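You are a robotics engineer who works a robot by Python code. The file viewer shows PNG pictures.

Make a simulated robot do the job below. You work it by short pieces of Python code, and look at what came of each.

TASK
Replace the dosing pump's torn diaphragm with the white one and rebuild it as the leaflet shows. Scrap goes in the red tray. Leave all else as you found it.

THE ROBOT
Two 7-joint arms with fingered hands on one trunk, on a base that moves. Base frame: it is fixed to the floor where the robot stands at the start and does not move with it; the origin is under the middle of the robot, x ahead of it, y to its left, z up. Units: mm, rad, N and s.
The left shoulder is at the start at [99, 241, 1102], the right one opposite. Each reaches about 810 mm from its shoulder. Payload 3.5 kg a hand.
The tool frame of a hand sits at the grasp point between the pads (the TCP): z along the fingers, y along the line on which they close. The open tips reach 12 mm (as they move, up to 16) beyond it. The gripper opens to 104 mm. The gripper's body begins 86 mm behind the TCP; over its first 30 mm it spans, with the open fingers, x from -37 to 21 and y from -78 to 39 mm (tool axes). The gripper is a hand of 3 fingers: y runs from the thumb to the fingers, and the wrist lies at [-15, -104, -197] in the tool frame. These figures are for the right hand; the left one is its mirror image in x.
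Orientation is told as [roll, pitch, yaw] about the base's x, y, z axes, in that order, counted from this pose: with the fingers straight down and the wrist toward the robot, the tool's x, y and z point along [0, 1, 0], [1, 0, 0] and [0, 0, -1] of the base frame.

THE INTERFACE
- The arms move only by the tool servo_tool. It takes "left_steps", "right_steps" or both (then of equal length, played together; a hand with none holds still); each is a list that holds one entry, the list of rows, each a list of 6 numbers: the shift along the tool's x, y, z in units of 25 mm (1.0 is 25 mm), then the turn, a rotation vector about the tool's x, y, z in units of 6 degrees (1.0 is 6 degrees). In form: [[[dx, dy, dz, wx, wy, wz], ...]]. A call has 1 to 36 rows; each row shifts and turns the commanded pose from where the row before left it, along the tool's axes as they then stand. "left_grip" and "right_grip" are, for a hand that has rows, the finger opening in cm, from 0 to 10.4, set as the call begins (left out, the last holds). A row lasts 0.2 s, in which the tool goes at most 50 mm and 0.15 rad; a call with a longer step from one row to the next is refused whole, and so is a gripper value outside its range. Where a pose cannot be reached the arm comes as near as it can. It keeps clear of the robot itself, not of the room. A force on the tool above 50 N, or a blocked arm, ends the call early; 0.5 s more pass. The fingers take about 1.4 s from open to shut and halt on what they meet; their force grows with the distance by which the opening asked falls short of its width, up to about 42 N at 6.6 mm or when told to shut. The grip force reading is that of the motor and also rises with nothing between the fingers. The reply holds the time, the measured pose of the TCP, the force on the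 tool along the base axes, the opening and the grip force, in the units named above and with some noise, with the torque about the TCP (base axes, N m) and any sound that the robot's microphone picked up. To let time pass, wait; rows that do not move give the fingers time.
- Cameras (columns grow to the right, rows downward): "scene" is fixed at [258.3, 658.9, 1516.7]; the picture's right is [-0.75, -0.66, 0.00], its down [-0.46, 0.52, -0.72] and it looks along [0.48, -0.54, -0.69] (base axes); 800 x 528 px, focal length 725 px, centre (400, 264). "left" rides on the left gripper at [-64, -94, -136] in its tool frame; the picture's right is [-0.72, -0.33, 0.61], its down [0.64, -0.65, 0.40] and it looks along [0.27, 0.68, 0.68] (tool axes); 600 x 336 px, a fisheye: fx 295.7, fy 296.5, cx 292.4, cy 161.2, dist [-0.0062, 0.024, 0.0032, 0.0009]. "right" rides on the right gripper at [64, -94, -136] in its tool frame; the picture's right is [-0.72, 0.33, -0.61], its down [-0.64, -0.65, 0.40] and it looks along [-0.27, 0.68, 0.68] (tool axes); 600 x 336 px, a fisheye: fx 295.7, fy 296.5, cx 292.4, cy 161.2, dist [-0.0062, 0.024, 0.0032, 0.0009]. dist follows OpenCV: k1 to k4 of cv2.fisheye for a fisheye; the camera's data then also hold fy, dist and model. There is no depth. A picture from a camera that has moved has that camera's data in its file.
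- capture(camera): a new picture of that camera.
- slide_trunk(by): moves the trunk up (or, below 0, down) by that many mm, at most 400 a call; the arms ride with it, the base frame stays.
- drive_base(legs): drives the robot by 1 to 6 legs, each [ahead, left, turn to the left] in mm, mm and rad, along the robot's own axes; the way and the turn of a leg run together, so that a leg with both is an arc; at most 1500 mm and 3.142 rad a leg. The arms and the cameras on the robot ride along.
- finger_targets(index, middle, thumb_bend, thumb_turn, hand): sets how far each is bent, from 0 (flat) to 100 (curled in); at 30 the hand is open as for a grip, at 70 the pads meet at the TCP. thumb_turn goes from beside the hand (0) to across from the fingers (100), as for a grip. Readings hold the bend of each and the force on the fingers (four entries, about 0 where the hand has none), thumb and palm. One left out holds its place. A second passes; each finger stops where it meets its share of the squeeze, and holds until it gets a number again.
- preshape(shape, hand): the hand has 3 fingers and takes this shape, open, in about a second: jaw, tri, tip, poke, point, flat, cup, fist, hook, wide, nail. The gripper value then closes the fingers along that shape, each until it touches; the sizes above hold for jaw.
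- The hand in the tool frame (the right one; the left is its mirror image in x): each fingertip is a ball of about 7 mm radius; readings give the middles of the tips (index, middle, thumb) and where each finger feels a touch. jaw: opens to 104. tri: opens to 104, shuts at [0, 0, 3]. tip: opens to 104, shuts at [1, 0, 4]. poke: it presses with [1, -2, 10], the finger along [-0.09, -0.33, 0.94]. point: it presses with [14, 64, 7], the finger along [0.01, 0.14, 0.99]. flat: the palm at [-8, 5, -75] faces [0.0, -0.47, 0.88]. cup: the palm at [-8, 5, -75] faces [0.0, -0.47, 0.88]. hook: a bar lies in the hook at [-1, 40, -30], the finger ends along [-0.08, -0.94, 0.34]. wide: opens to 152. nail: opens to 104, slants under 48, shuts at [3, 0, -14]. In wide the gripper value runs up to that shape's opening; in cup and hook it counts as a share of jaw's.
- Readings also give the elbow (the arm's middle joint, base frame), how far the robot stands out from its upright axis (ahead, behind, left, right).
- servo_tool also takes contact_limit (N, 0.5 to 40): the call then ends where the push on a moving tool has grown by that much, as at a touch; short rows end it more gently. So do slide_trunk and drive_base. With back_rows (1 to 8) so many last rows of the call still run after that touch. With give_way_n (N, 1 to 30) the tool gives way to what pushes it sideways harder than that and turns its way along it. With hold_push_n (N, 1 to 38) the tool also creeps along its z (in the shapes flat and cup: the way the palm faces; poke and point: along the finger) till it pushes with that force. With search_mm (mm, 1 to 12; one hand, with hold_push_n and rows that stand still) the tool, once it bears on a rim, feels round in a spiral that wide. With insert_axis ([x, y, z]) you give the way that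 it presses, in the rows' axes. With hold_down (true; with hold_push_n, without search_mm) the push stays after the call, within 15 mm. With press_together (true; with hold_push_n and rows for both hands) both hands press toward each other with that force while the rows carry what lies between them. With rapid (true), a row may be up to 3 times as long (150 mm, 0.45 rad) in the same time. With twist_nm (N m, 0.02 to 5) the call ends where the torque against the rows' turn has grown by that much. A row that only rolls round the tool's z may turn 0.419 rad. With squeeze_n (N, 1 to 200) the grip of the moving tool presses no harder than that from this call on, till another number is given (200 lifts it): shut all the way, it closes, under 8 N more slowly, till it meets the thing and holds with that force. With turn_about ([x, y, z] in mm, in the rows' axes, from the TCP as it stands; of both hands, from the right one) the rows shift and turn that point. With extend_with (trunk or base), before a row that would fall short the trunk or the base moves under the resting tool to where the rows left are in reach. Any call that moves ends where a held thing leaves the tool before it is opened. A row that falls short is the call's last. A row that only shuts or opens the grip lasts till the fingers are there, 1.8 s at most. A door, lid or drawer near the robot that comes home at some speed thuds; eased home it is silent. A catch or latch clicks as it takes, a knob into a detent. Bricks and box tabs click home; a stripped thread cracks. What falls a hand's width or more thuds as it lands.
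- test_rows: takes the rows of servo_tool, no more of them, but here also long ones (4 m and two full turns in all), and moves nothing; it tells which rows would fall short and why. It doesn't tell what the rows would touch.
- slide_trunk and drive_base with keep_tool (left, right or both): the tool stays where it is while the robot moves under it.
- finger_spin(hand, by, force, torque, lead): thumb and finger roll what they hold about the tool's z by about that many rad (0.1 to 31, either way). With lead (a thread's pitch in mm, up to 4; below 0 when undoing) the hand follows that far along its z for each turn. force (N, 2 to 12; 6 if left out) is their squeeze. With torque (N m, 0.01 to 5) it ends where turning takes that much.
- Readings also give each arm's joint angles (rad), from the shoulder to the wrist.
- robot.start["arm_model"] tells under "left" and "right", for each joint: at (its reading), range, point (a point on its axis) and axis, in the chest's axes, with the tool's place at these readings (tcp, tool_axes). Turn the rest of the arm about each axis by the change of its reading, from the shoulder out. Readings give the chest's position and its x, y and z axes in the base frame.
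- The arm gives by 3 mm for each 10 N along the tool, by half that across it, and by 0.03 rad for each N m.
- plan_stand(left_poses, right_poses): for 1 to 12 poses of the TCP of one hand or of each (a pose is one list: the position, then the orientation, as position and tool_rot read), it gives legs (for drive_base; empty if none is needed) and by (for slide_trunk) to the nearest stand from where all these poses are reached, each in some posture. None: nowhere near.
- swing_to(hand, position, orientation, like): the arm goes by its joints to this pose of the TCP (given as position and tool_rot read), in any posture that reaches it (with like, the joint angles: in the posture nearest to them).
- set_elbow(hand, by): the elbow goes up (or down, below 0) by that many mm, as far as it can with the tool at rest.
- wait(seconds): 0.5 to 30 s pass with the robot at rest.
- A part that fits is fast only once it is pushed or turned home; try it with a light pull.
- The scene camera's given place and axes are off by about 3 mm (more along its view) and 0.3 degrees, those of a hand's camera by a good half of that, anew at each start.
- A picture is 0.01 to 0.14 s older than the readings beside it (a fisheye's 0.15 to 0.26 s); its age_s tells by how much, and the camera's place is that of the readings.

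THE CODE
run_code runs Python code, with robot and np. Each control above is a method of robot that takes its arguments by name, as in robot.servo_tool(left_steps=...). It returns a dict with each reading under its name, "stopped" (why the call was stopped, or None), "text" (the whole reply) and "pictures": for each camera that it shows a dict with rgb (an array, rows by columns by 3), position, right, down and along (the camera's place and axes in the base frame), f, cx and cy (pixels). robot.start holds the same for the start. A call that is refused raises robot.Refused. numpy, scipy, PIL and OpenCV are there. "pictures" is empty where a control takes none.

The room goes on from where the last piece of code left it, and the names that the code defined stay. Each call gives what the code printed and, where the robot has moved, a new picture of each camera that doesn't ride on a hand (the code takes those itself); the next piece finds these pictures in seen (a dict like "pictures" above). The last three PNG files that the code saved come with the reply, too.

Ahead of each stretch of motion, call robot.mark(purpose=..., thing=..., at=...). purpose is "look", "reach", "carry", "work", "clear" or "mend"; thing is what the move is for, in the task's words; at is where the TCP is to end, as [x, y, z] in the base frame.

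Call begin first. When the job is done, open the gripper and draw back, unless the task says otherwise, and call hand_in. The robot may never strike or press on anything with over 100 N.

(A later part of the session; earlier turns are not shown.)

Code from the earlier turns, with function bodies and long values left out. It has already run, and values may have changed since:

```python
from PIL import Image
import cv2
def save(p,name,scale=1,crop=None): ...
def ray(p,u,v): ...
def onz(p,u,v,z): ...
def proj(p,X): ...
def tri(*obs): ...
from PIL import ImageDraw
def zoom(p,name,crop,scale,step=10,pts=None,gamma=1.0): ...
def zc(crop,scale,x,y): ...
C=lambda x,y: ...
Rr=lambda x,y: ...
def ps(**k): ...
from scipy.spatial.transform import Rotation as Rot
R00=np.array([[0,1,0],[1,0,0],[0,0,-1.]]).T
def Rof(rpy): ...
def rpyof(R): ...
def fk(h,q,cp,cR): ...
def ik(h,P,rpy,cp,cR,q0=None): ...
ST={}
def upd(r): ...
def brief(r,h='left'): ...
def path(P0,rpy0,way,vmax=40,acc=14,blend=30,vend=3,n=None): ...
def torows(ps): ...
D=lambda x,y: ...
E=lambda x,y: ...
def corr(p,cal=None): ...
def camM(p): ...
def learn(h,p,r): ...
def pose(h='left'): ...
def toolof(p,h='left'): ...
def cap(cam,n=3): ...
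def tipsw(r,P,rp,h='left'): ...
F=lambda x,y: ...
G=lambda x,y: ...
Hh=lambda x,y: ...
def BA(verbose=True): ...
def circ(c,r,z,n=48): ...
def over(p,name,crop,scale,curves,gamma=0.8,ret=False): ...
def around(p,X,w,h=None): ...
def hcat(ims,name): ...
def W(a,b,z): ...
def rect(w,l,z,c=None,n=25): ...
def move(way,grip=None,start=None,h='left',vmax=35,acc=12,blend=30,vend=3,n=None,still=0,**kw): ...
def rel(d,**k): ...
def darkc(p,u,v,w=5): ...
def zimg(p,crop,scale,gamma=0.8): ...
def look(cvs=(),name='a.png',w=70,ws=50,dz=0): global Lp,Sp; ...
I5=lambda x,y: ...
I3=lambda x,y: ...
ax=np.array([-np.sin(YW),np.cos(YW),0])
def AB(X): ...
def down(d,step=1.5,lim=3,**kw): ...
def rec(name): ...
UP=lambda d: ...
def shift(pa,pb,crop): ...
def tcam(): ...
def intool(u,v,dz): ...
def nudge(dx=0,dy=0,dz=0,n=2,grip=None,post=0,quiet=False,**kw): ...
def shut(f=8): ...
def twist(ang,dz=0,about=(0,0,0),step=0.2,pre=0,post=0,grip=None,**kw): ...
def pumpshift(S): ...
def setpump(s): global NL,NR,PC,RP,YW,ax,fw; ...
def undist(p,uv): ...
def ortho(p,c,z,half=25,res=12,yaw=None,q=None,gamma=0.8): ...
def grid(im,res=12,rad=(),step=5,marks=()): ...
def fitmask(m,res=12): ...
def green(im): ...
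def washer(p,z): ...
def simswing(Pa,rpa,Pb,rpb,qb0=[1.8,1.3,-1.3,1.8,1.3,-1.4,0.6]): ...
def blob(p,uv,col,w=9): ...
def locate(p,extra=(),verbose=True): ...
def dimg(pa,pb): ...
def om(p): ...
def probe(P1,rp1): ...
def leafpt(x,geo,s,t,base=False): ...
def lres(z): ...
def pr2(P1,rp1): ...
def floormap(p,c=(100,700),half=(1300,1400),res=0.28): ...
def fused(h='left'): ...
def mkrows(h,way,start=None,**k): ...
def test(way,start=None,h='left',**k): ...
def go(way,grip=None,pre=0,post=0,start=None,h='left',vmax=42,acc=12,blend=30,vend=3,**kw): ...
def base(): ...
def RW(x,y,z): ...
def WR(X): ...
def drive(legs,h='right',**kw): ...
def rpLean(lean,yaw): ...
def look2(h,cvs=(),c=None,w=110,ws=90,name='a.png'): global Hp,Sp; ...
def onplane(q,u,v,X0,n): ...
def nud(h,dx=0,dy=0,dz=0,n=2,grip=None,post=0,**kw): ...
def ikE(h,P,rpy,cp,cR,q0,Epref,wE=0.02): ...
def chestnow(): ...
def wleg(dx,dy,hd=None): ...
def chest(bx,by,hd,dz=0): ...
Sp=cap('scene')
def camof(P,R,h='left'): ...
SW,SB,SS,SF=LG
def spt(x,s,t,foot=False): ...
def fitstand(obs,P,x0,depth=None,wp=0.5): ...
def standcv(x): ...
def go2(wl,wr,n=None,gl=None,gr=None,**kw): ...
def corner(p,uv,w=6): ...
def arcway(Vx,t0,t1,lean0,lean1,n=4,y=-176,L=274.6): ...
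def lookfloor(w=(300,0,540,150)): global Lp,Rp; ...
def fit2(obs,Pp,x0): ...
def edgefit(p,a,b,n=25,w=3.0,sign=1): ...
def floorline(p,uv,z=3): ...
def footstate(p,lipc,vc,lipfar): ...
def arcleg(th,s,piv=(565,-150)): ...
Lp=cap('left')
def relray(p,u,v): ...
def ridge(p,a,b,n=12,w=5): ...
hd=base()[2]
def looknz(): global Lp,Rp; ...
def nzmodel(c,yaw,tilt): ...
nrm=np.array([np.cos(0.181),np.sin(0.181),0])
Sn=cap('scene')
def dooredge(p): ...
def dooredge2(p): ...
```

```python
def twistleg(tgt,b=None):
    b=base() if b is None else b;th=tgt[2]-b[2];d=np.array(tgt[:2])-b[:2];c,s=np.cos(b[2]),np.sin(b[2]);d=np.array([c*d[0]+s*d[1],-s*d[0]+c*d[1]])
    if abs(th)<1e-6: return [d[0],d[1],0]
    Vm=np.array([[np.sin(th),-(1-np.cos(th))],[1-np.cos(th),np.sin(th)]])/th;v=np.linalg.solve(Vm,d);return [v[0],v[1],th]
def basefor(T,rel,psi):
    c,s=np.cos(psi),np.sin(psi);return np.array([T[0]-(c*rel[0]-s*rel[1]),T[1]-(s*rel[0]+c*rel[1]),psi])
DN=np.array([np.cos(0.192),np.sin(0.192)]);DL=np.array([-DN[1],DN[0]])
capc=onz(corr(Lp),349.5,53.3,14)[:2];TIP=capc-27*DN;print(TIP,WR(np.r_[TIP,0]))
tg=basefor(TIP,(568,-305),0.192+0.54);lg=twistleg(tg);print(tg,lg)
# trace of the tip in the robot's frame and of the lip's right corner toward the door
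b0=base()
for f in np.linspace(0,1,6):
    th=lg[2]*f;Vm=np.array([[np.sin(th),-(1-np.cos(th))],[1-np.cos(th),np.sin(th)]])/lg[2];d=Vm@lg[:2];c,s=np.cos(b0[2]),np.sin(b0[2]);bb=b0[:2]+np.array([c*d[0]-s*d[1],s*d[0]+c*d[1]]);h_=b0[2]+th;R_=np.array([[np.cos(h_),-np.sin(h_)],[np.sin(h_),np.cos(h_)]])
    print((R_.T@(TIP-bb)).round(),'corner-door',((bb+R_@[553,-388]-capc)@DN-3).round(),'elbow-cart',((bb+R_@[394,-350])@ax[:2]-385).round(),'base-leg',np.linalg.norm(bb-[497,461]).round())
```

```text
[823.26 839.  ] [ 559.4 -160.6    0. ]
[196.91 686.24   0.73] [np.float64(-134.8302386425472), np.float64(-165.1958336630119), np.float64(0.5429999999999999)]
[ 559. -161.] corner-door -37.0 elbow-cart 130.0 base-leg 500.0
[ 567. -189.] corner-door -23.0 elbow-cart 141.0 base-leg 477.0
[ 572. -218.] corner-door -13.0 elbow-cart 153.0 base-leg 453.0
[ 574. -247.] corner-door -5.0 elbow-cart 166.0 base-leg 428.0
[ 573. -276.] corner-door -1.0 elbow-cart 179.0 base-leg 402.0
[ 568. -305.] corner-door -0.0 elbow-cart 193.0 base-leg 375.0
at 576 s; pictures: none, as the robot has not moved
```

```python
tg=basefor(TIP,(566,-318),0.192+0.54);lg=twistleg(tg)
robot.mark(purpose='mend',thing='fallen nozzle (turn it side-on at the door)',at=[680,900,244])
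r=drive([lg],contact_limit=5)
assert r['stopped'] is None
hd=base()[2]
r=go([(RW(570,235,250),(0,0,hd-1.0))],h='left',vmax=24,acc=8)
Lp=cap('left',5);Rp=cap('right')
hcat([over(Lp,None,(0,0,600,336),1.5,[np.array([np.r_[capc,14]])],gamma=0.6),over(Lp,None,around(Lp,np.r_[capc,14],40,25),10,[],gamma=0.6)],'a.png')
```

```text
t 580.4 stop: stopped in leg 1: the force on the tool changed by as much as was asked; the commanded pose now lies on the row's line, as far along as the tool got | P [714.8, 864.3, 247.4] rot [-0.004, 0.219, 0.517] F [0.1, 1.5, -1.5] T [0.05, 0.13, -0.05] gap 0.0 gf 31.6 
    tips [[5.9, 4.4, 4.3], [-11.7, 1.7, 3.7], [1.7, -7.8, 1.1]] ff [20.8, 11.9, 0.1, 0.0, 32.0, 0.0]
    > right_touch: [[6.6, 0.6, 2.8], [-10.0, -1.9, 2.2], [1.1, -3.8, 3.6]]
    > stops so far: 1
    > stopped in leg 1: the force on the tool changed by as much as was asked; the commanded pose now lies on the row's line, as far along as the tool got
    base [199.3, 768.4, 0.524] stands out [555.0, 240.0, 400.0, 353.0]
Traceback (most recent call last):
  File "code117", line 5, in <module>
    assert r['stopped'] is None
           ^^^^^^^^^^^^^^^^^^^^
AssertionError
at 580 s; pictures: scene
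```

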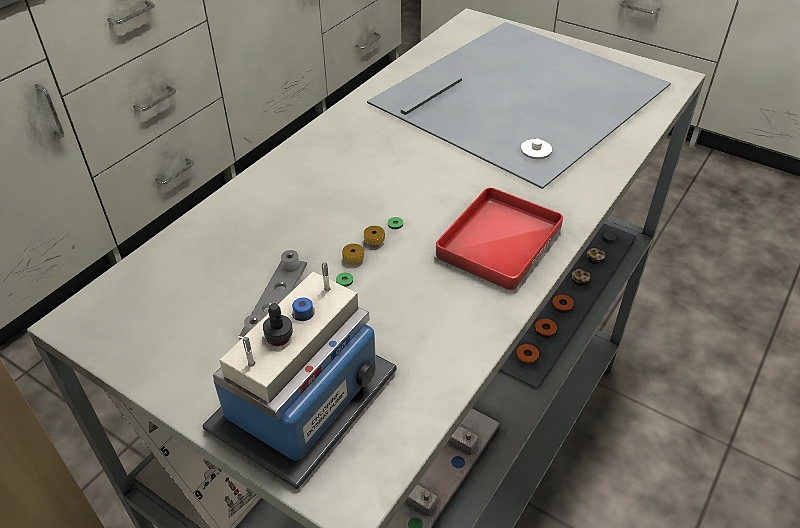

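```python
Lp=cap('left',5);Rp=cap('right');Sn=cap('scene');print(dooredge2(Sn))
hcat([over(Lp,None,(0,0,600,336),1.5,[np.array([np.r_[capc,14]])],gamma=0.6),over(Rp,None,(0,0,600,336),1.5,[],gamma=0.6)],'a.png')
over(Lp,'b.png',(300,0,540,150),5,[np.array([np.r_[capc,14]])],gamma=0.6)
print(WR(fused('right')[0]),WR(np.r_[TIP,0]))
```

```text
[13.5 25.6 37.8 50.2 62.6 87.3 87.1 99.6]
[ 493.9 -175.4  247.3] [ 575.6 -251.1    0. ]
at 580 s; pictures: a.png, b.png
```

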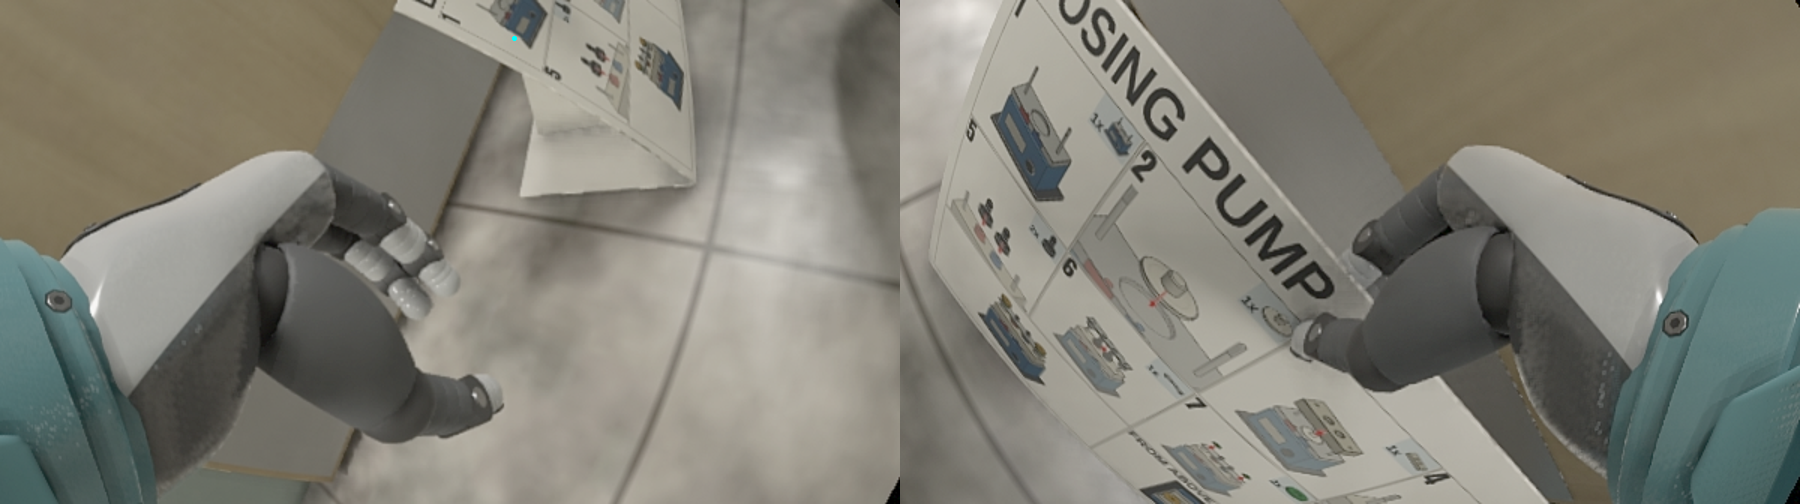

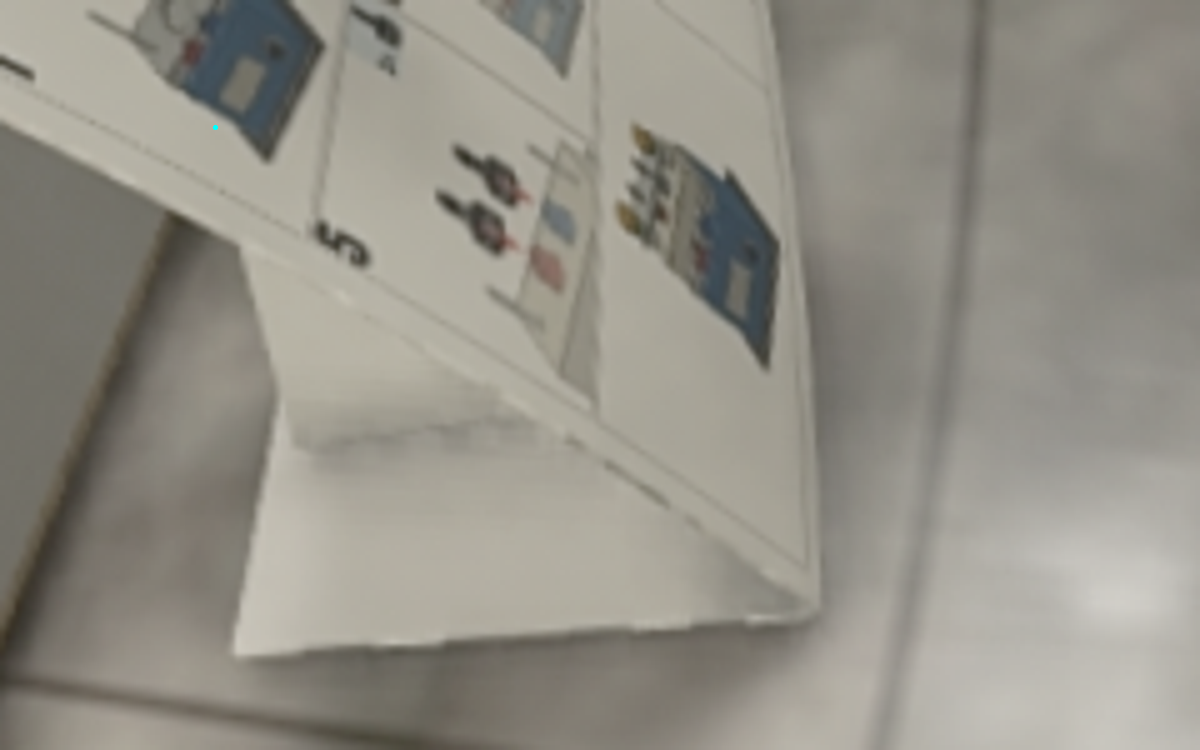

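```python
footstate(Lp,(346.7,131),(463.6,122),(355,88))
Pr,rr=fused('right');Pp=Pr+Rof(rr)@np.array([0,-2,3.5]);SG=[0,270];hd=base()[2]
obs=[(Lp,np.array([463.6,121.4]),(SW/2,0,False)),(Lp,np.array([346.7,131]),(SW/2,SF,True)),(Rp,np.array([20,173]),(SW/2,0,False))]
xs,e=fitstand(obs,Pp,np.r_[RW(370,-176,2),0,-0.03,hd-0.2,SG]);print(xs.round(3).tolist(),e.round(1),xs[5]-hd)
print([WR(spt(xs,*a)) for a in [(SW/2,0),(-SW/2,0),(SW/2,SF,1),(-SW/2,SF,1)]])
hcat([over(Lp,None,(0,0,600,336),1.5,standcv(xs)),over(Rp,None,(0,0,600,336),1.5,standcv(xs))],'a.png')
```

```text
side dir -0.1941 lip dir -0.1696 corner [596.7  18. ] V [402.4  54.6   3. ] res 0.68 0.39
[598.579, 820.916, -0.621, 0.01, -0.048, 0.378, -1.113, 273.072] [-0.1 -0.1  0.1  0.1  0.  -0.1 -0.1 -0.  -0.  -0.1  0.3] -0.1464504296044012
[array([402.4,  52.5,   1.4]), array([ 341.6, -361.1,   -2.7]), array([590. ,  24.8,  10.6]), array([ 529.2, -388.8,    6.5])]
at 580 s; pictures: a.png
```

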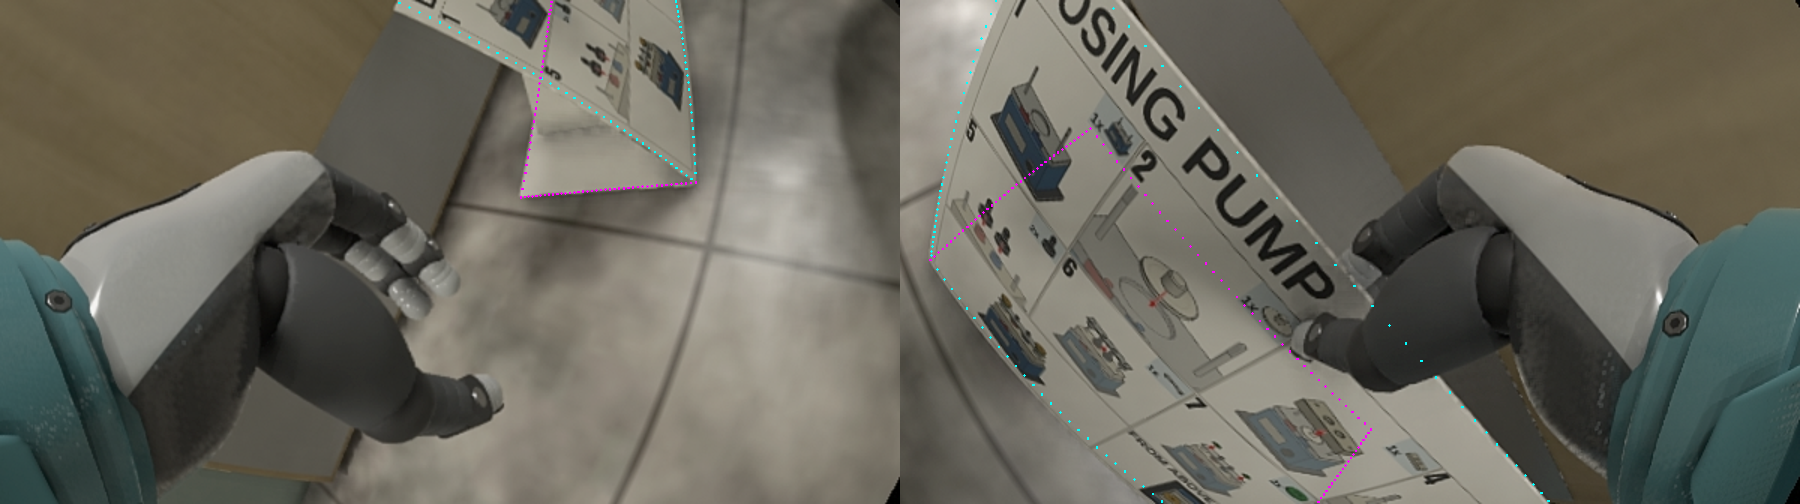

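```python
Pr,rr=fused('right');pr=WR(Pr);hd=base()[2]
r=go([(RW(pr[0]-6,pr[1],247),rpLean(0.58,hd))],h='right',vmax=16,acc=6,post=4)
print(r['stands out'])
Lp=cap('left',5);Rp=cap('right')
hcat([over(Lp,None,(300,0,540,150),4,[np.array([np.r_[capc,14]])],gamma=0.6),over(Rp,None,(0,0,600,336),1.5,[np.array([np.r_[capc,14]])],gamma=0.6)],'a.png')
```

```text
t 583.2 stop: None | P [711.4, 860.9, 247.2] rot [0.003, 0.579, 0.523] F [0.6, 0.2, -2.1] T [0.09, -0.04, -0.05] gap 0.0 gf 32.3 
    tips [[6.4, 2.2, 3.6], [-10.6, 1.4, 2.6], [0.3, -8.9, 3.4]] ff [20.8, 10.3, 0.0, 0.0, 30.1, 0.0]
    > left_mean force: [-0.1, 0.03, -0.17]
    > right_mean force: [-0.21, -0.09, -2.45]
    > right_touch: [[5.8, -1.1, 3.4], [-11.0, -2.4, 4.1], [0.1, -5.0, 3.4]]
    > right joints allow a turn about the tool's z of: [0.349, 0.0]
    > stops so far: 1
    rows 10 camP [709.6 859.8 246.6] [0.0024, 0.5785, 0.5218] q [1.255, 0.124, -2.283, 0.576, -1.497, 0.469, -2.407] elbow [654.0, 733.1, 709.2]
[572.0, 240.0, 400.0, 331.0]
at 583 s; pictures: scene, a.png
```

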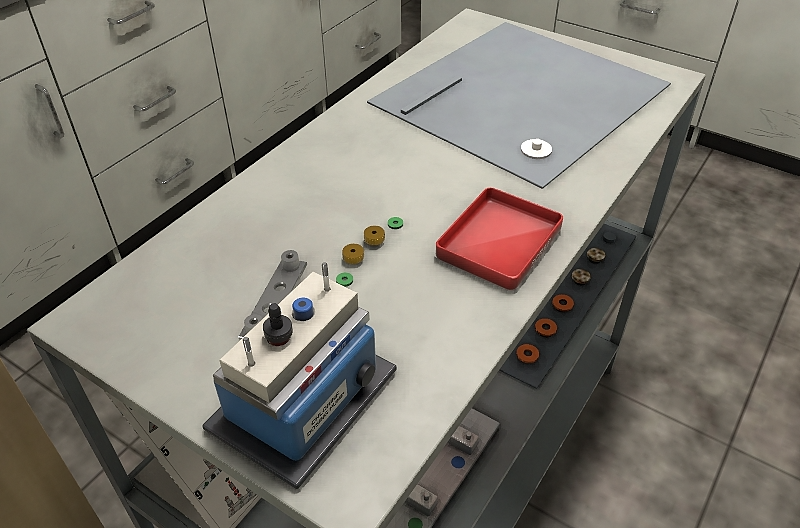

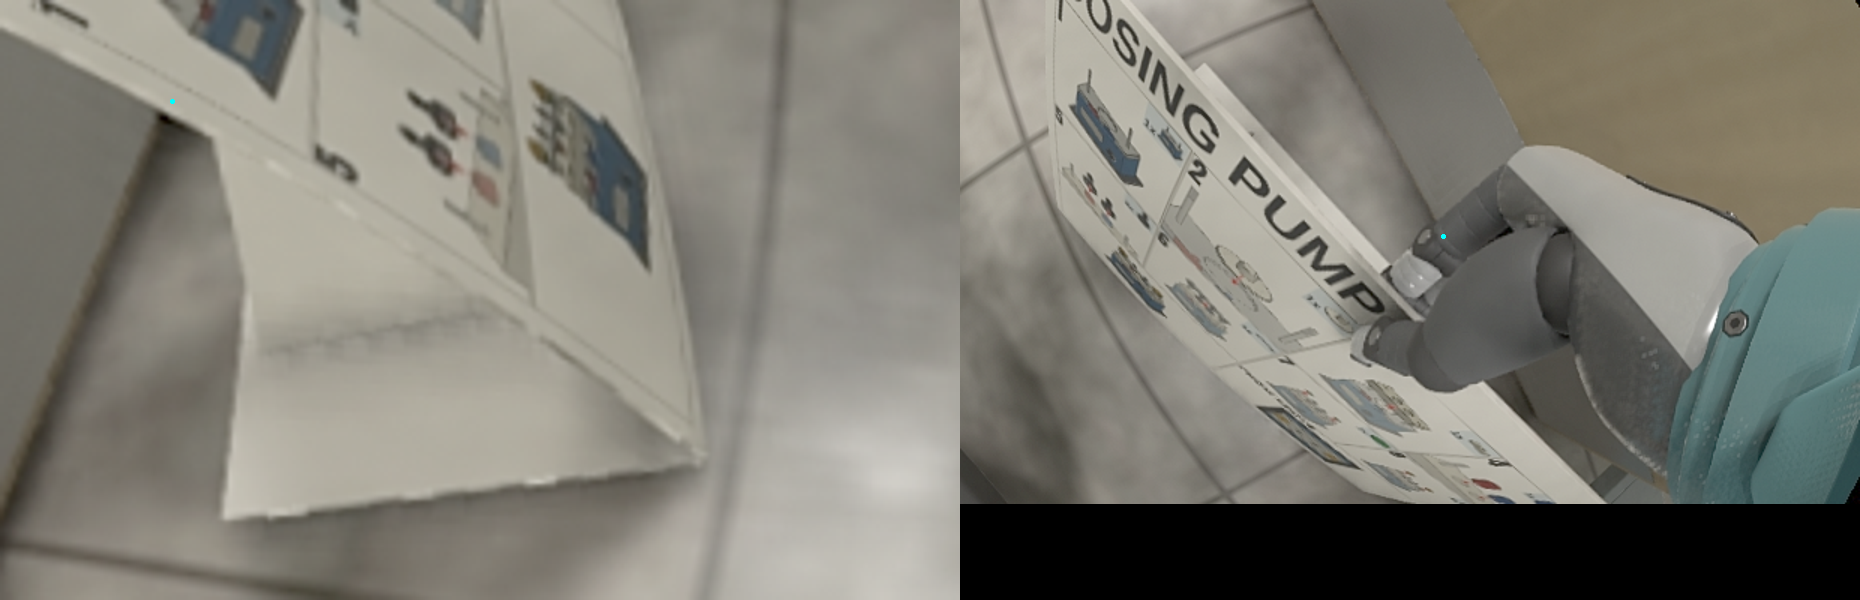

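```python
def standnow(Lv,Ll,Rv=None,Rl=None,show=True):
    global xs
    Pr,rr=fused('right');Pp=Pr+Rof(rr)@np.array([0,-2,3.5]);hd=base()[2]
    obs=[(p,np.array(uv,float),k) for p,uv,k in ((Lp,Lv,(SW/2,0,False)),(Lp,Ll,(SW/2,SF,True)),(Rp,Rv,(SW/2,0,False)),(Rp,Rl,(SW/2,SF,True))) if uv is not None]
    xs,e=fitstand(obs,Pp,np.r_[Pp[:2]-120*np.array([np.cos(hd),np.sin(hd)]),Pp[2]-240,0,-0.03,hd,SG]);print(xs.round(3).tolist(),e.round(1),'yaw rel',(xs[5]-hd).round(3))
    print([WR(spt(xs,*a)) for a in [(SW/2,0),(-SW/2,0),(SW/2,SF,1),(-SW/2,SF,1)]])
    if show: hcat([over(Lp,None,(0,0,600,336),1.5,standcv(xs)),over(Rp,None,(0,0,600,336),1.5,standcv(xs))],'a.png')
standnow((476.2,114.7),(355.2,129.2),(64.4,135),(161.7,42.4))
```

```text
[589.326, 810.716, 1.146, 0.02, -0.028, 0.405, 2.219, 274.978] [-0.9 -0.1  1.2  0.1 -0.3  0.4  0.4 -0.8 -0.3 -0.2  0.   0.2  0.5] yaw rel -0.119
[array([383.5,  49. ,   5.4]), array([ 334.2, -366. ,   -3.1]), array([572. ,  26.5,  10.6]), array([ 522.7, -388.5,    2.2])]
at 583 s; pictures: a.png
```

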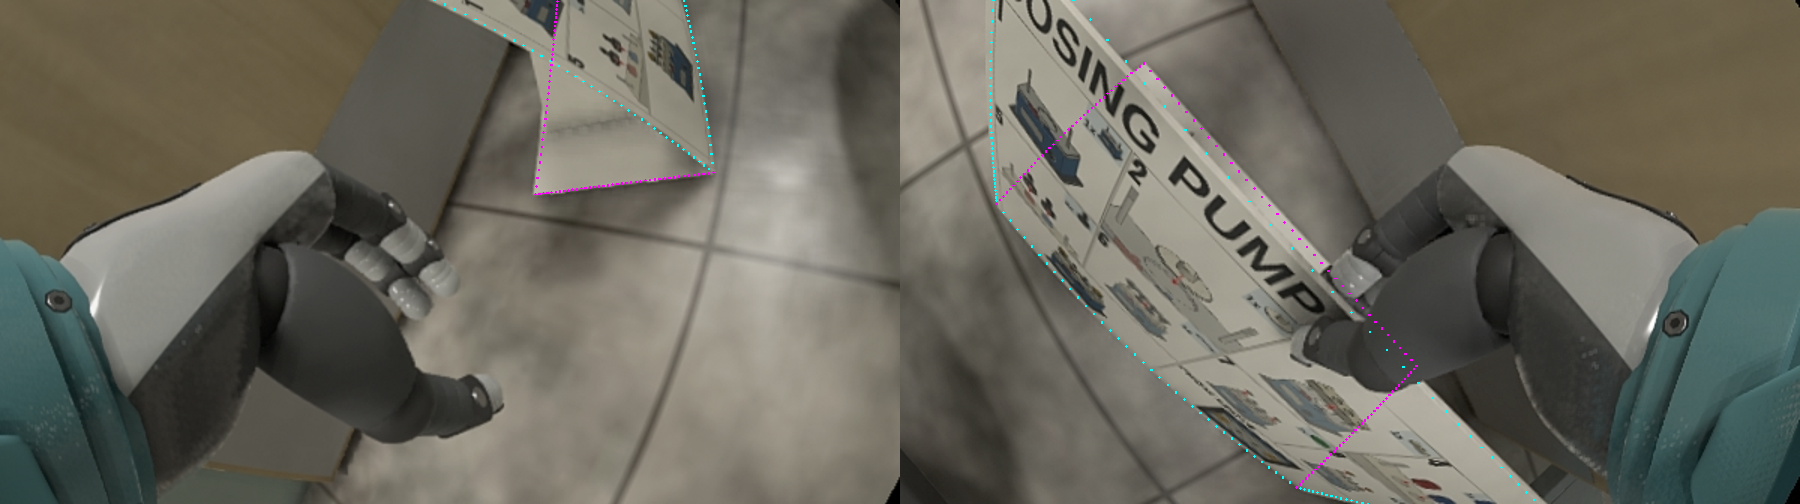

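```python
def rel2(b,X):
    c,s=np.cos(b[2]),np.sin(b[2]);d=np.array(X[:2])-b[:2];return np.r_[c*d[0]+s*d[1],-s*d[0]+c*d[1],X[2:]]
def hidden(C,T,x):
    "does the stand (pose x) hide T from C? returns the least clearance behind the board / left rib"
    R=Rot.from_euler('xyz',x[3:6]).as_matrix();c=R.T@(C-x[:3]);t=R.T@(T-x[:3]);m=1e9
    for f in np.linspace(0,1,200):
        X=c+f*(t-c)
        if abs(X[1])<SW/2+3 and X[2]<SB*np.sin(SS)+3: m=min(m,X[0]-X[2]/np.tan(SS))
    for yy in (124,-124):
        f=(c[1]-yy)/(c[1]-t[1])
        if 0<f<1:
            X=c+f*(t-c)
            if X[2]<230: m=min(m,X[0]-(180-0.25*X[2]))
    return m
tg=basefor(TIP,(543,-320),0.83);print(tg,twistleg(tg),np.linalg.norm(tg[:2]-[497,461]))
T=RW(*rel2(tg,np.r_[capc-10*DN,12]));print(WR(T))
cp,cR=chestnow();q0=np.array(ST['left_joint angles']);hd=base()[2];res=[]
for x in (520,560,600):
  for y in (140,220):
    for z in (270,330,400):
      for yw in (-0.7,-1.0,-1.3):
        for ln in (0,0.3,0.6):
            Rm=Rot.from_euler('z',hd).as_matrix()@Rot.from_euler('y',ln).as_matrix()@Rot.from_euler('z',yw).as_matrix()@R00
            P=RW(x,y,z);c=camof(P,Rm);uv=proj(c,T)[0]
            if not(20<uv[0]<580 and 20<uv[1]<320) or (uv[0]<345 and uv[1]>85): continue
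            cl=hidden(c['position'],T,xs)
            if cl<10: continue
            q,e,m=ik('left',P,rpyof(Rm),cp,cR,q0)
            if e>1: continue
            res.append((round(cl),x,y,z,yw,ln,uv.round(),WR(c['position']),q.round(2),m.min().round(2)))
res.sort(key=lambda r:-r[0])
for r in res[:20]: print(r)
```

```text
[220.66 654.26   0.83] [np.float64(-55.06824115476356), np.float64(-102.74996387920308), np.float64(0.30599999999999994)] 337.2123157441632
[ 556.7 -330.1   12. ]
(45, 600, 140, 400, -0.7, 0.6, array([394.,  48.]), array([583.4, 151.6, 576.1]), array([ 1.36,  0.06, -1.05,  0.23,  1.42, -1.09, -0.64]), np.float64(0.2))
(43, 560, 140, 400, -0.7, 0.6, array([378.,  43.]), array([543.4, 151.6, 576.1]), array([ 1.21,  0.35, -1.17,  0.87,  1.37, -1.07, -0.27]), np.float64(0.75))
(43, 560, 140, 400, -1.0, 0.6, array([326.,  75.]), array([550.4, 184.5, 571.3]), array([ 1.26,  0.2 , -1.07,  0.5 ,  1.55, -1.2 , -0.83]), np.float64(0.46))
(42, 560, 220, 400, -1.0, 0.6, array([327.,  54.]), array([550.4, 264.5, 571.3]), array([ 1.28,  0.27, -0.96,  0.34,  1.53, -1.28, -1.05]), np.float64(0.31))
(41, 560, 220, 400, -0.7, 0.6, array([384.,  21.]), array([543.4, 231.6, 576.1]), array([ 1.19,  0.47, -1.1 ,  0.84,  1.44, -1.12, -0.45]), np.float64(0.81))
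(40, 600, 140, 400, -1.0, 0.3, array([388.,  72.]), array([540.2, 184.5, 560.8]), array([ 1.16,  0.34, -1.  ,  0.84,  1.39, -0.97, -0.77]), np.float64(0.74))
(39, 600, 140, 400, -0.7, 0.3, array([442.,  55.]), array([532.1, 151.6, 563.4]), array([ 1.12,  0.42, -1.07,  1.07,  1.13, -0.87, -0.22]), np.float64(0.82))
(36, 600, 220, 400, -1.0, 0.3, array([385.,  50.]), array([540.2, 264.5, 560.8]), array([ 1.14,  0.43, -0.87,  0.78,  1.44, -1.06, -0.97]), np.float64(0.75))
(35, 600, 220, 400, -0.7, 0.3, array([445.,  31.]), array([532.1, 231.6, 563.4]), array([ 1.07,  0.53, -0.94,  1.05,  1.24, -0.91, -0.44]), np.float64(0.94))
(33, 600, 140, 330, -0.7, 0.3, array([443.,  34.]), array([532.1, 151.6, 493.4]), array([ 1.14,  0.2 , -1.07,  0.55,  1.34, -0.7 , -0.61]), np.float64(0.52))
(27, 520, 140, 400, -1.0, 0.6, array([310.,  75.]), array([510.4, 184.5, 571.3]), array([ 1.14,  0.4 , -1.12,  0.93,  1.52, -1.14, -0.61]), np.float64(0.8))
(26, 520, 140, 400, -0.7, 0.6, array([362.,  39.]), array([503.4, 151.6, 576.1]), array([ 1.13,  0.48, -1.19,  1.15,  1.31, -1.04, -0.11]), np.float64(0.88))
(24, 600, 140, 400, -1.3, 0, array([380.,  78.]), array([513.2, 213.5, 536. ]), array([ 1.03,  0.41, -0.9 ,  1.04,  1.36, -0.9 , -1.15]), np.float64(0.81))
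(23, 520, 220, 400, -1.0, 0.6, array([313.,  53.]), array([510.4, 264.5, 571.3]), array([ 1.13,  0.51, -1.07,  0.87,  1.59, -1.2 , -0.79]), np.float64(0.81))
(22, 560, 140, 400, -1.0, 0.3, array([372.,  74.]), array([500.2, 184.5, 560.8]), array([ 1.06,  0.46, -1.02,  1.13,  1.31, -0.94, -0.61]), np.float64(0.87))
(20, 560, 140, 400, -0.7, 0.3, array([426.,  53.]), array([492.1, 151.6, 563.4]), array([ 1.02,  0.51, -1.06,  1.3 ,  1.02, -0.87, -0.07]), np.float64(0.92))
(19, 600, 220, 400, -1.3, 0, array([370.,  60.]), array([513.2, 293.5, 536. ]), array([ 0.99,  0.5 , -0.74,  0.98,  1.43, -1.  , -1.36]), np.float64(0.9))
(16, 560, 220, 400, -0.7, 0.3, array([429.,  29.]), array([492.1, 231.6, 563.4]), array([ 0.97,  0.65, -0.96,  1.28,  1.18, -0.87, -0.3 ]), np.float64(1.05))
(16, 560, 220, 400, -1.0, 0.3, array([370.,  52.]), array([500.2, 264.5, 560.8]), array([ 1.01,  0.57, -0.9 ,  1.08,  1.41, -1.01, -0.82]), np.float64(0.97))
(16, 600, 140, 400, -1.0, 0, array([433.,  59.]), array([495.4, 184.5, 536. ]), array([ 0.96,  0.48, -0.93,  1.22,  1.13, -0.72, -0.66]), np.float64(0.88))
at 583 s; pictures: none, as the robot has not moved
```

```python
Pr,rr=fused('right');pr=WR(Pr);hd=base()[2]
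RL=rpyof(Rot.from_euler('z',hd).as_matrix()@Rot.from_euler('y',0.3).as_matrix()@Rot.from_euler('z',-1.0).as_matrix()@R00)
r=go2([(RW(595,145,385),RL)],[(RW(pr[0],pr[1],250.5),rpLean(0.58,hd))],vmax=26,acc=8)
assert r['stopped'] is None
r=drive([twistleg(tg)],contact_limit=5)
def looknz2(C=None):
    global Lp,Rp
    Lp=cap('left',5);Rp=cap('right');C=np.r_[capc,14] if C is None else C
    hcat([over(Lp,None,(0,0,600,336),1.5,[],gamma=0.6),over(Lp,None,around(Lp,C,45,25),10,[],gamma=0.6)],'a.png')
    over(Rp,'b.png',(0,0,600,336),1.5,[np.array([C])],gamma=0.6)
looknz2()
```

```text
t 586.0 stop: None | P [644.3, 1193.4, 385.1] rot [-0.251, 0.161, -0.493] F [0.5, -0.5, -0.4] T [-0.01, 0.0, -0.01] gap 40.3 gf 0.1 
    tips [[-6.0, 27.3, 4.0], [10.3, 27.2, 4.1], [0.0, -27.8, 3.1]] ff [0.1, 0.0, 0.0, 0.0, 0.1, 0.0]
    > right_touch: [[5.2, -1.1, 3.7], [-11.0, -2.1, 3.6], [-0.7, -5.2, 1.7]]
    > left joints allow a turn about the tool's z of: [0.175, -2.094]
    > right joints allow a turn about the tool's z of: [0.349, 0.0]
    > stops so far: 1
t 586.0 stop: None | P [711.5, 859.2, 250.2] rot [0.001, 0.579, 0.523] F [-0.1, -0.6, -2.9] T [0.08, -0.08, -0.02] gap 0.0 gf 32.1 
    tips [[6.4, 2.2, 3.6], [-10.6, 1.4, 2.6], [0.2, -8.9, 3.4]] ff [20.8, 11.7, 0.1, 0.1, 31.4, 0.0]
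    > right_touch: [[5.2, -1.1, 3.7], [-11.0, -2.1, 3.6], [-0.7, -5.2, 1.7]]
    > left joints allow a turn about the tool's z of: [0.175, -2.094]
    > right joints allow a turn about the tool's z of: [0.349, 0.0]
    > stops so far: 1
  q [1.058, 0.229, -0.639, 0.771, 1.108, -1.077, -0.887] [1.232, 0.166, -2.121, 0.611, -1.684, 0.524, -2.374] elbows [363.6 291.5 701.2] [ 374.7 -265.8  706.7] [664.0, 240.0, 363.0, 340.0]
t 588.9 stop: None | P [679.7, 894.0, 249.5] rot [-0.002, 0.584, 0.829] F [0.3, -0.3, -2.2] T [0.01, -0.05, -0.05] gap 0.0 gf 31.4 
    tips [[6.4, 2.2, 3.6], [-10.6, 1.4, 2.6], [0.2, -8.9, 3.4]] ff [21.9, 9.5, 0.0, 0.1, 30.6, 0.1]
    > right_touch: [[5.2, -1.4, 3.8], [-11.3, -1.9, 4.1], [0.3, -4.3, 2.9]]
    > stops so far: 1
    base [216.7, 658.0, 0.828] stands out [663.0, 240.0, 363.0, 338.0]
at 589 s; pictures: scene, a.png, b.png
```

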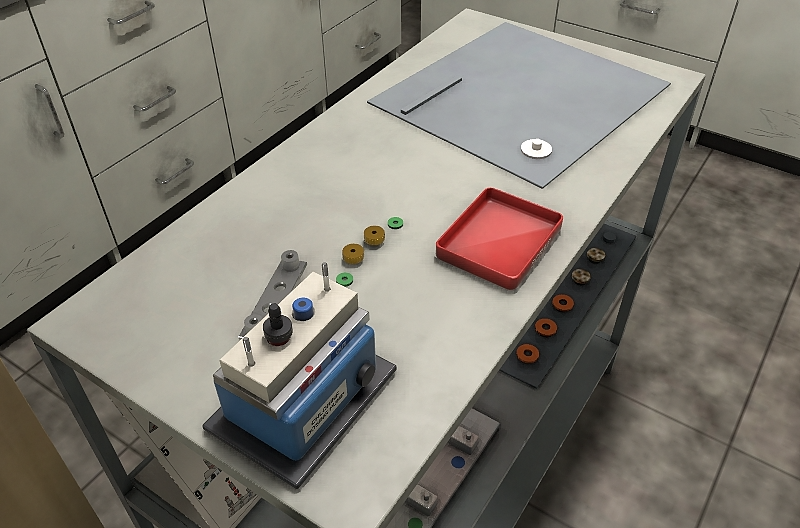

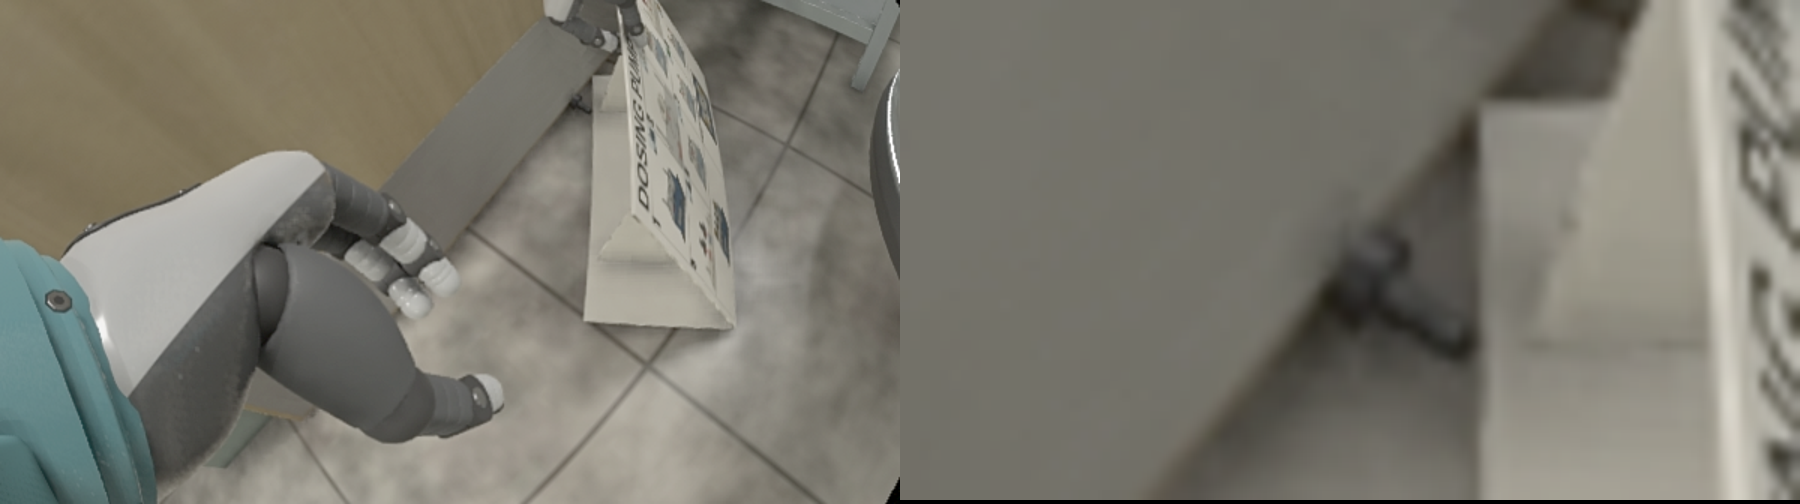

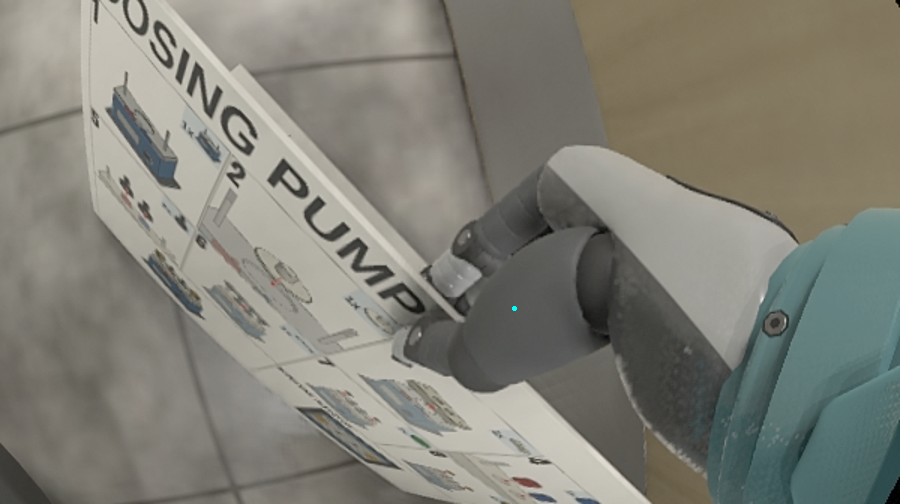

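```python
def standfit(obs,show=False):
    global xs
    Pr,rr=fused('right');Pp=Pr+Rof(rr)@np.array([0,-2,3.5]);hd=rr[2]
    K={'VL':(SW/2,0,False),'LL':(SW/2,SF,True),'LR':(-SW/2,SF,True),'TL':(SW/2,SB,False),'VR':(-SW/2,0,False)}
    ob=[(p,np.array(uv,float),K[k]) for p,k,uv in obs]
    xs,e=fitstand(ob,Pp,np.r_[Pp[:2]-120*np.array([np.cos(hd),np.sin(hd)]),Pp[2]-240,0,-0.03,hd,SG]);print(xs.round(3).tolist(),e.round(1),'yaw rel hand',(xs[5]-hd).round(3))
    print({k:DR(spt(xs,*K[k])).tolist() for k in ('VL','VR','LL','LR')})
DO=np.array([851.5,844.5])
def DR(X): return np.r_[(X[:2]-DO)@DN,(X[:2]-DO)@DL,X[2:]].round(1)
def DW(n,l,z): return np.r_[DO+n*DN+l*DL,z]
standfit([(Lp,'LL',(389.2,213.2)),(Lp,'VL',(489.8,217.8)),(Lp,'LR',(395.3,50.3)),(Rp,'VL',(62.3,139)),(Rp,'LL',(159,42.6))])
for u,v in ridge(Lp,(377,74),(320,145),n=4): print(DR(onz(corr(Lp),u,v,13)))
def dortho(p,n0=-40,l0=20,half=(110,60),z=10,res=6):
    o=ortho(p,DW(n0,l0,0)[:2],z,half=half,res=res,yaw=0.192,gamma=0.6);im=Image.fromarray(o);d=ImageDraw.Draw(im)
    for l in range(int(np.ceil((l0-half[0])/20))*20,int(l0+half[0]),20):
        for n in range(int(np.ceil((n0-half[1])/20))*20,int(n0+half[1]),20):
            u=(l0+half[0]-l)*res;v=(n0+half[1]-n)*res;d.ellipse([u-1,v-1,u+1,v+1],fill=(255,0,255))
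            if n==0 or l==0: d.text((u+3,v),'%d,%d'%(n,l),fill=(255,255,0))
    return im
dortho(Lp).save('a.png')
```

```text
[580.058, 808.724, 9.578, 0.002, -0.015, 0.737, -2.99, 269.347] [ 0.4 -0.1  0.1 -0.2  0.2 -0.   0.3 -0.1 -0.1 -0.3  0.   0.1 -0.  -0.3 -0.1] yaw rel hand -0.092
{'VL': [-381.7, 195.4, 9.9], 'VR': [-164.9, -162.0, 9.2], 'LL': [-219.4, 293.8, 12.7], 'LR': [-2.6, -63.6, 12.0]}
[-3.3 29.2 13. ]
[ -0.2 110.7  13. ]
[ -0.4 185.8  13. ]
[ -1.4 255.8  13. ]
at 589 s; pictures: a.png
```

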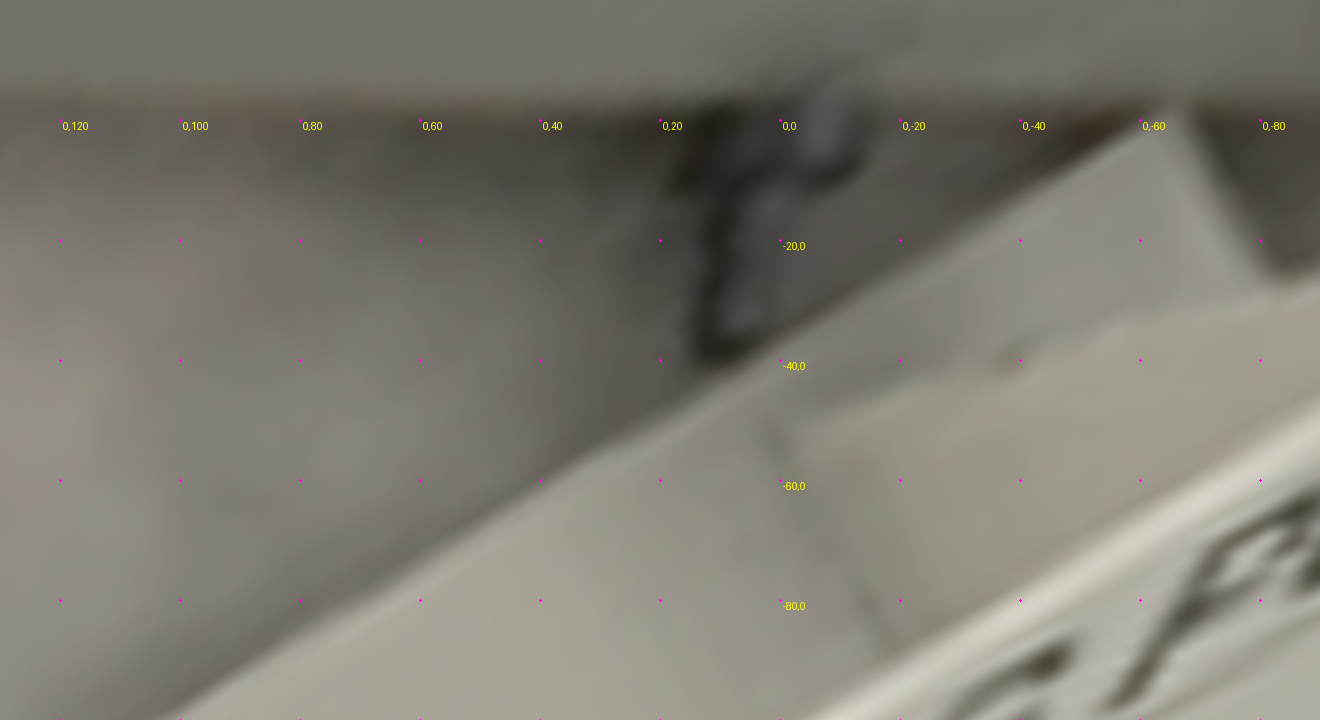

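```python
Pr,rr=fused('right')
r=go([(Pr+[0,0,-4]+np.r_[-1*DN,0],rr)],h='right',vmax=4,acc=3)
d=65*DL-7*DN
r=drive([wleg(*d)],contact_limit=4)
Lp=cap('left',5);Rp=cap('right');print(dooredge2(cap('scene')))
dortho(Lp,l0=60).save('a.png');over(Lp,'b.png',(0,0,600,336),1.5,[],gamma=0.6)
```

```text
t 589.7 stop: None | P [678.3, 895.4, 246.3] rot [0.0, 0.584, 0.829] F [0.2, 0.6, -0.3] T [0.1, -0.05, -0.06] gap 0.0 gf 32.4 
    tips [[6.4, 2.2, 3.6], [-10.6, 1.4, 2.6], [0.2, -8.9, 3.4]] ff [21.3, 10.7, 0.1, 0.0, 31.1, 0.0]
    > right_touch: [[6.5, -1.7, 4.2], [-11.4, -2.2, 4.9], [0.0, -5.5, 2.6]]
    > right joints allow a turn about the tool's z of: [0.349, 0.0]
    > stops so far: 1
    rows 2 camP [676.9 895.7 245.4] [0.0005, 0.5831, 0.8293] q [1.204, 0.136, -2.093, 0.538, -1.644, 0.532, -2.452] elbow [660.5, 751.6, 697.8]
t 591.6 stop: None | P [659.1, 958.0, 246.1] rot [-0.002, 0.584, 0.829] F [0.6, 0.2, -2.3] T [0.05, -0.1, -0.08] gap 0.0 gf 32.6 
    tips [[6.4, 2.2, 3.6], [-12.0, 2.4, 3.2], [0.2, -8.9, 3.4]] ff [21.3, 10.5, 0.0, 0.0, 31.1, 0.1]
    > right_touch: [[5.9, -1.8, 4.6], [-11.6, -3.1, 4.1], [0.1, -4.5, 3.0]]
    > stops so far: 1
    base [198.2, 714.9, 0.827] stands out [663.0, 240.0, 363.0, 330.0]
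[13.5 25.5 38.  50.3 62.6 74.9 87.2 99.6]
at 592 s; pictures: scene, a.png, b.png
```

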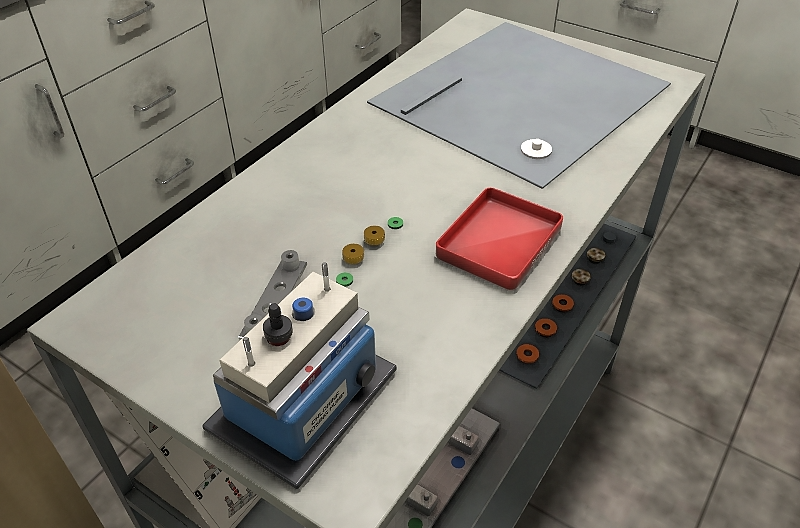

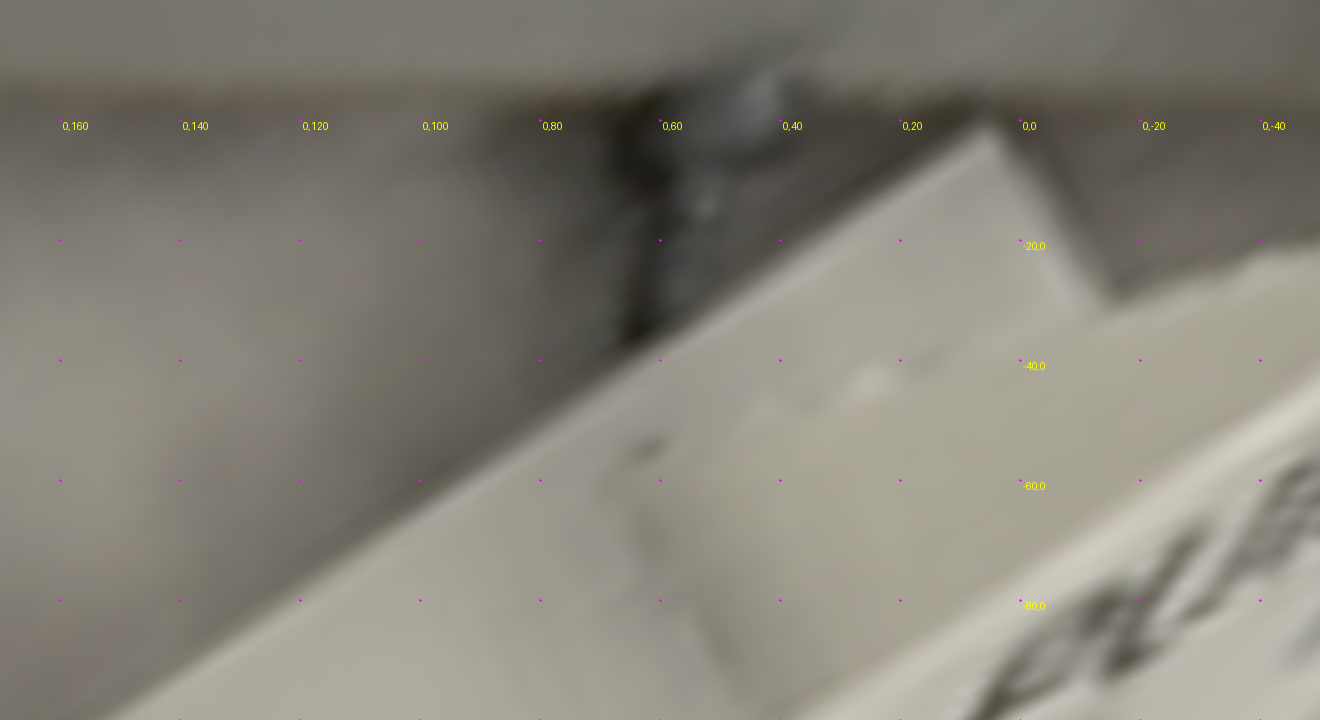

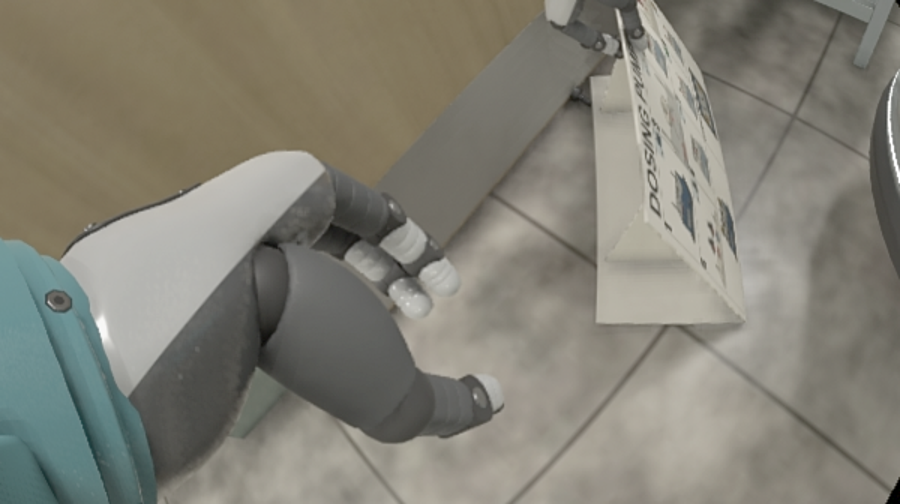

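```python
Pr,rr=fused('right');P0r=WR(Pr)
r=go([(Pr+np.r_[-12*DN,4],rr),(Pr+np.r_[-12*DN,36],rr)],h='right',vmax=12,acc=5,blend=8)
r=drive([wleg(*(95*DL))],contact_limit=4)
Lp=cap('left',5);Rp=cap('right');print(dooredge2(cap('scene')))
dortho(Lp,l0=60).save('a.png');over(Lp,'b.png',(0,0,600,336),1.5,[],gamma=0.6)
```

```text
t 593.4 stop: None | P [648.9, 956.9, 282.2] rot [0.001, 0.585, 0.829] F [0.0, 0.4, -2.1] T [0.09, -0.13, 0.01] gap 0.0 gf 32.2 
    tips [[6.4, 2.2, 3.6], [-12.0, 2.4, 3.2], [0.2, -8.9, 3.4]] ff [20.5, 12.1, 0.1, 0.0, 31.4, 0.0]
    > right_touch: [[5.8, -0.9, 3.9], [-11.1, -1.8, 3.9], [-0.2, -5.0, 2.1]]
    > right joints allow a turn about the tool's z of: [0.873, -0.175]
    > stops so far: 1
    rows 6 camP [646.7 956.2 282.2] [0.0021, 0.5857, 0.8317] q [1.356, 0.278, -2.168, 0.96, -1.923, 0.588, -2.046] elbow [687.4, 804.5, 734.5]
t 596.0 stop: None | P [630.8, 1048.5, 282.4] rot [-0.003, 0.585, 0.831] F [0.0, -0.5, -1.5] T [0.07, -0.05, -0.01] gap 0.0 gf 32.4 
    tips [[6.4, 2.2, 3.6], [-9.9, 2.6, 3.9], [0.2, -8.9, 3.4]] ff [21.4, 11.5, 0.0, 0.1, 31.8, 0.0]
    > right_touch: [[6.2, -1.3, 4.4], [-10.8, -1.2, 5.4], [-0.2, -4.3, 2.2]]
    > stops so far: 1
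    base [179.5, 808.1, 0.826] stands out [664.0, 240.0, 363.0, 378.0]
[14.2 25.4 37.9 50.3 62.6 74.9 87.2 99.5]
at 596 s; pictures: scene, a.png, b.png
```

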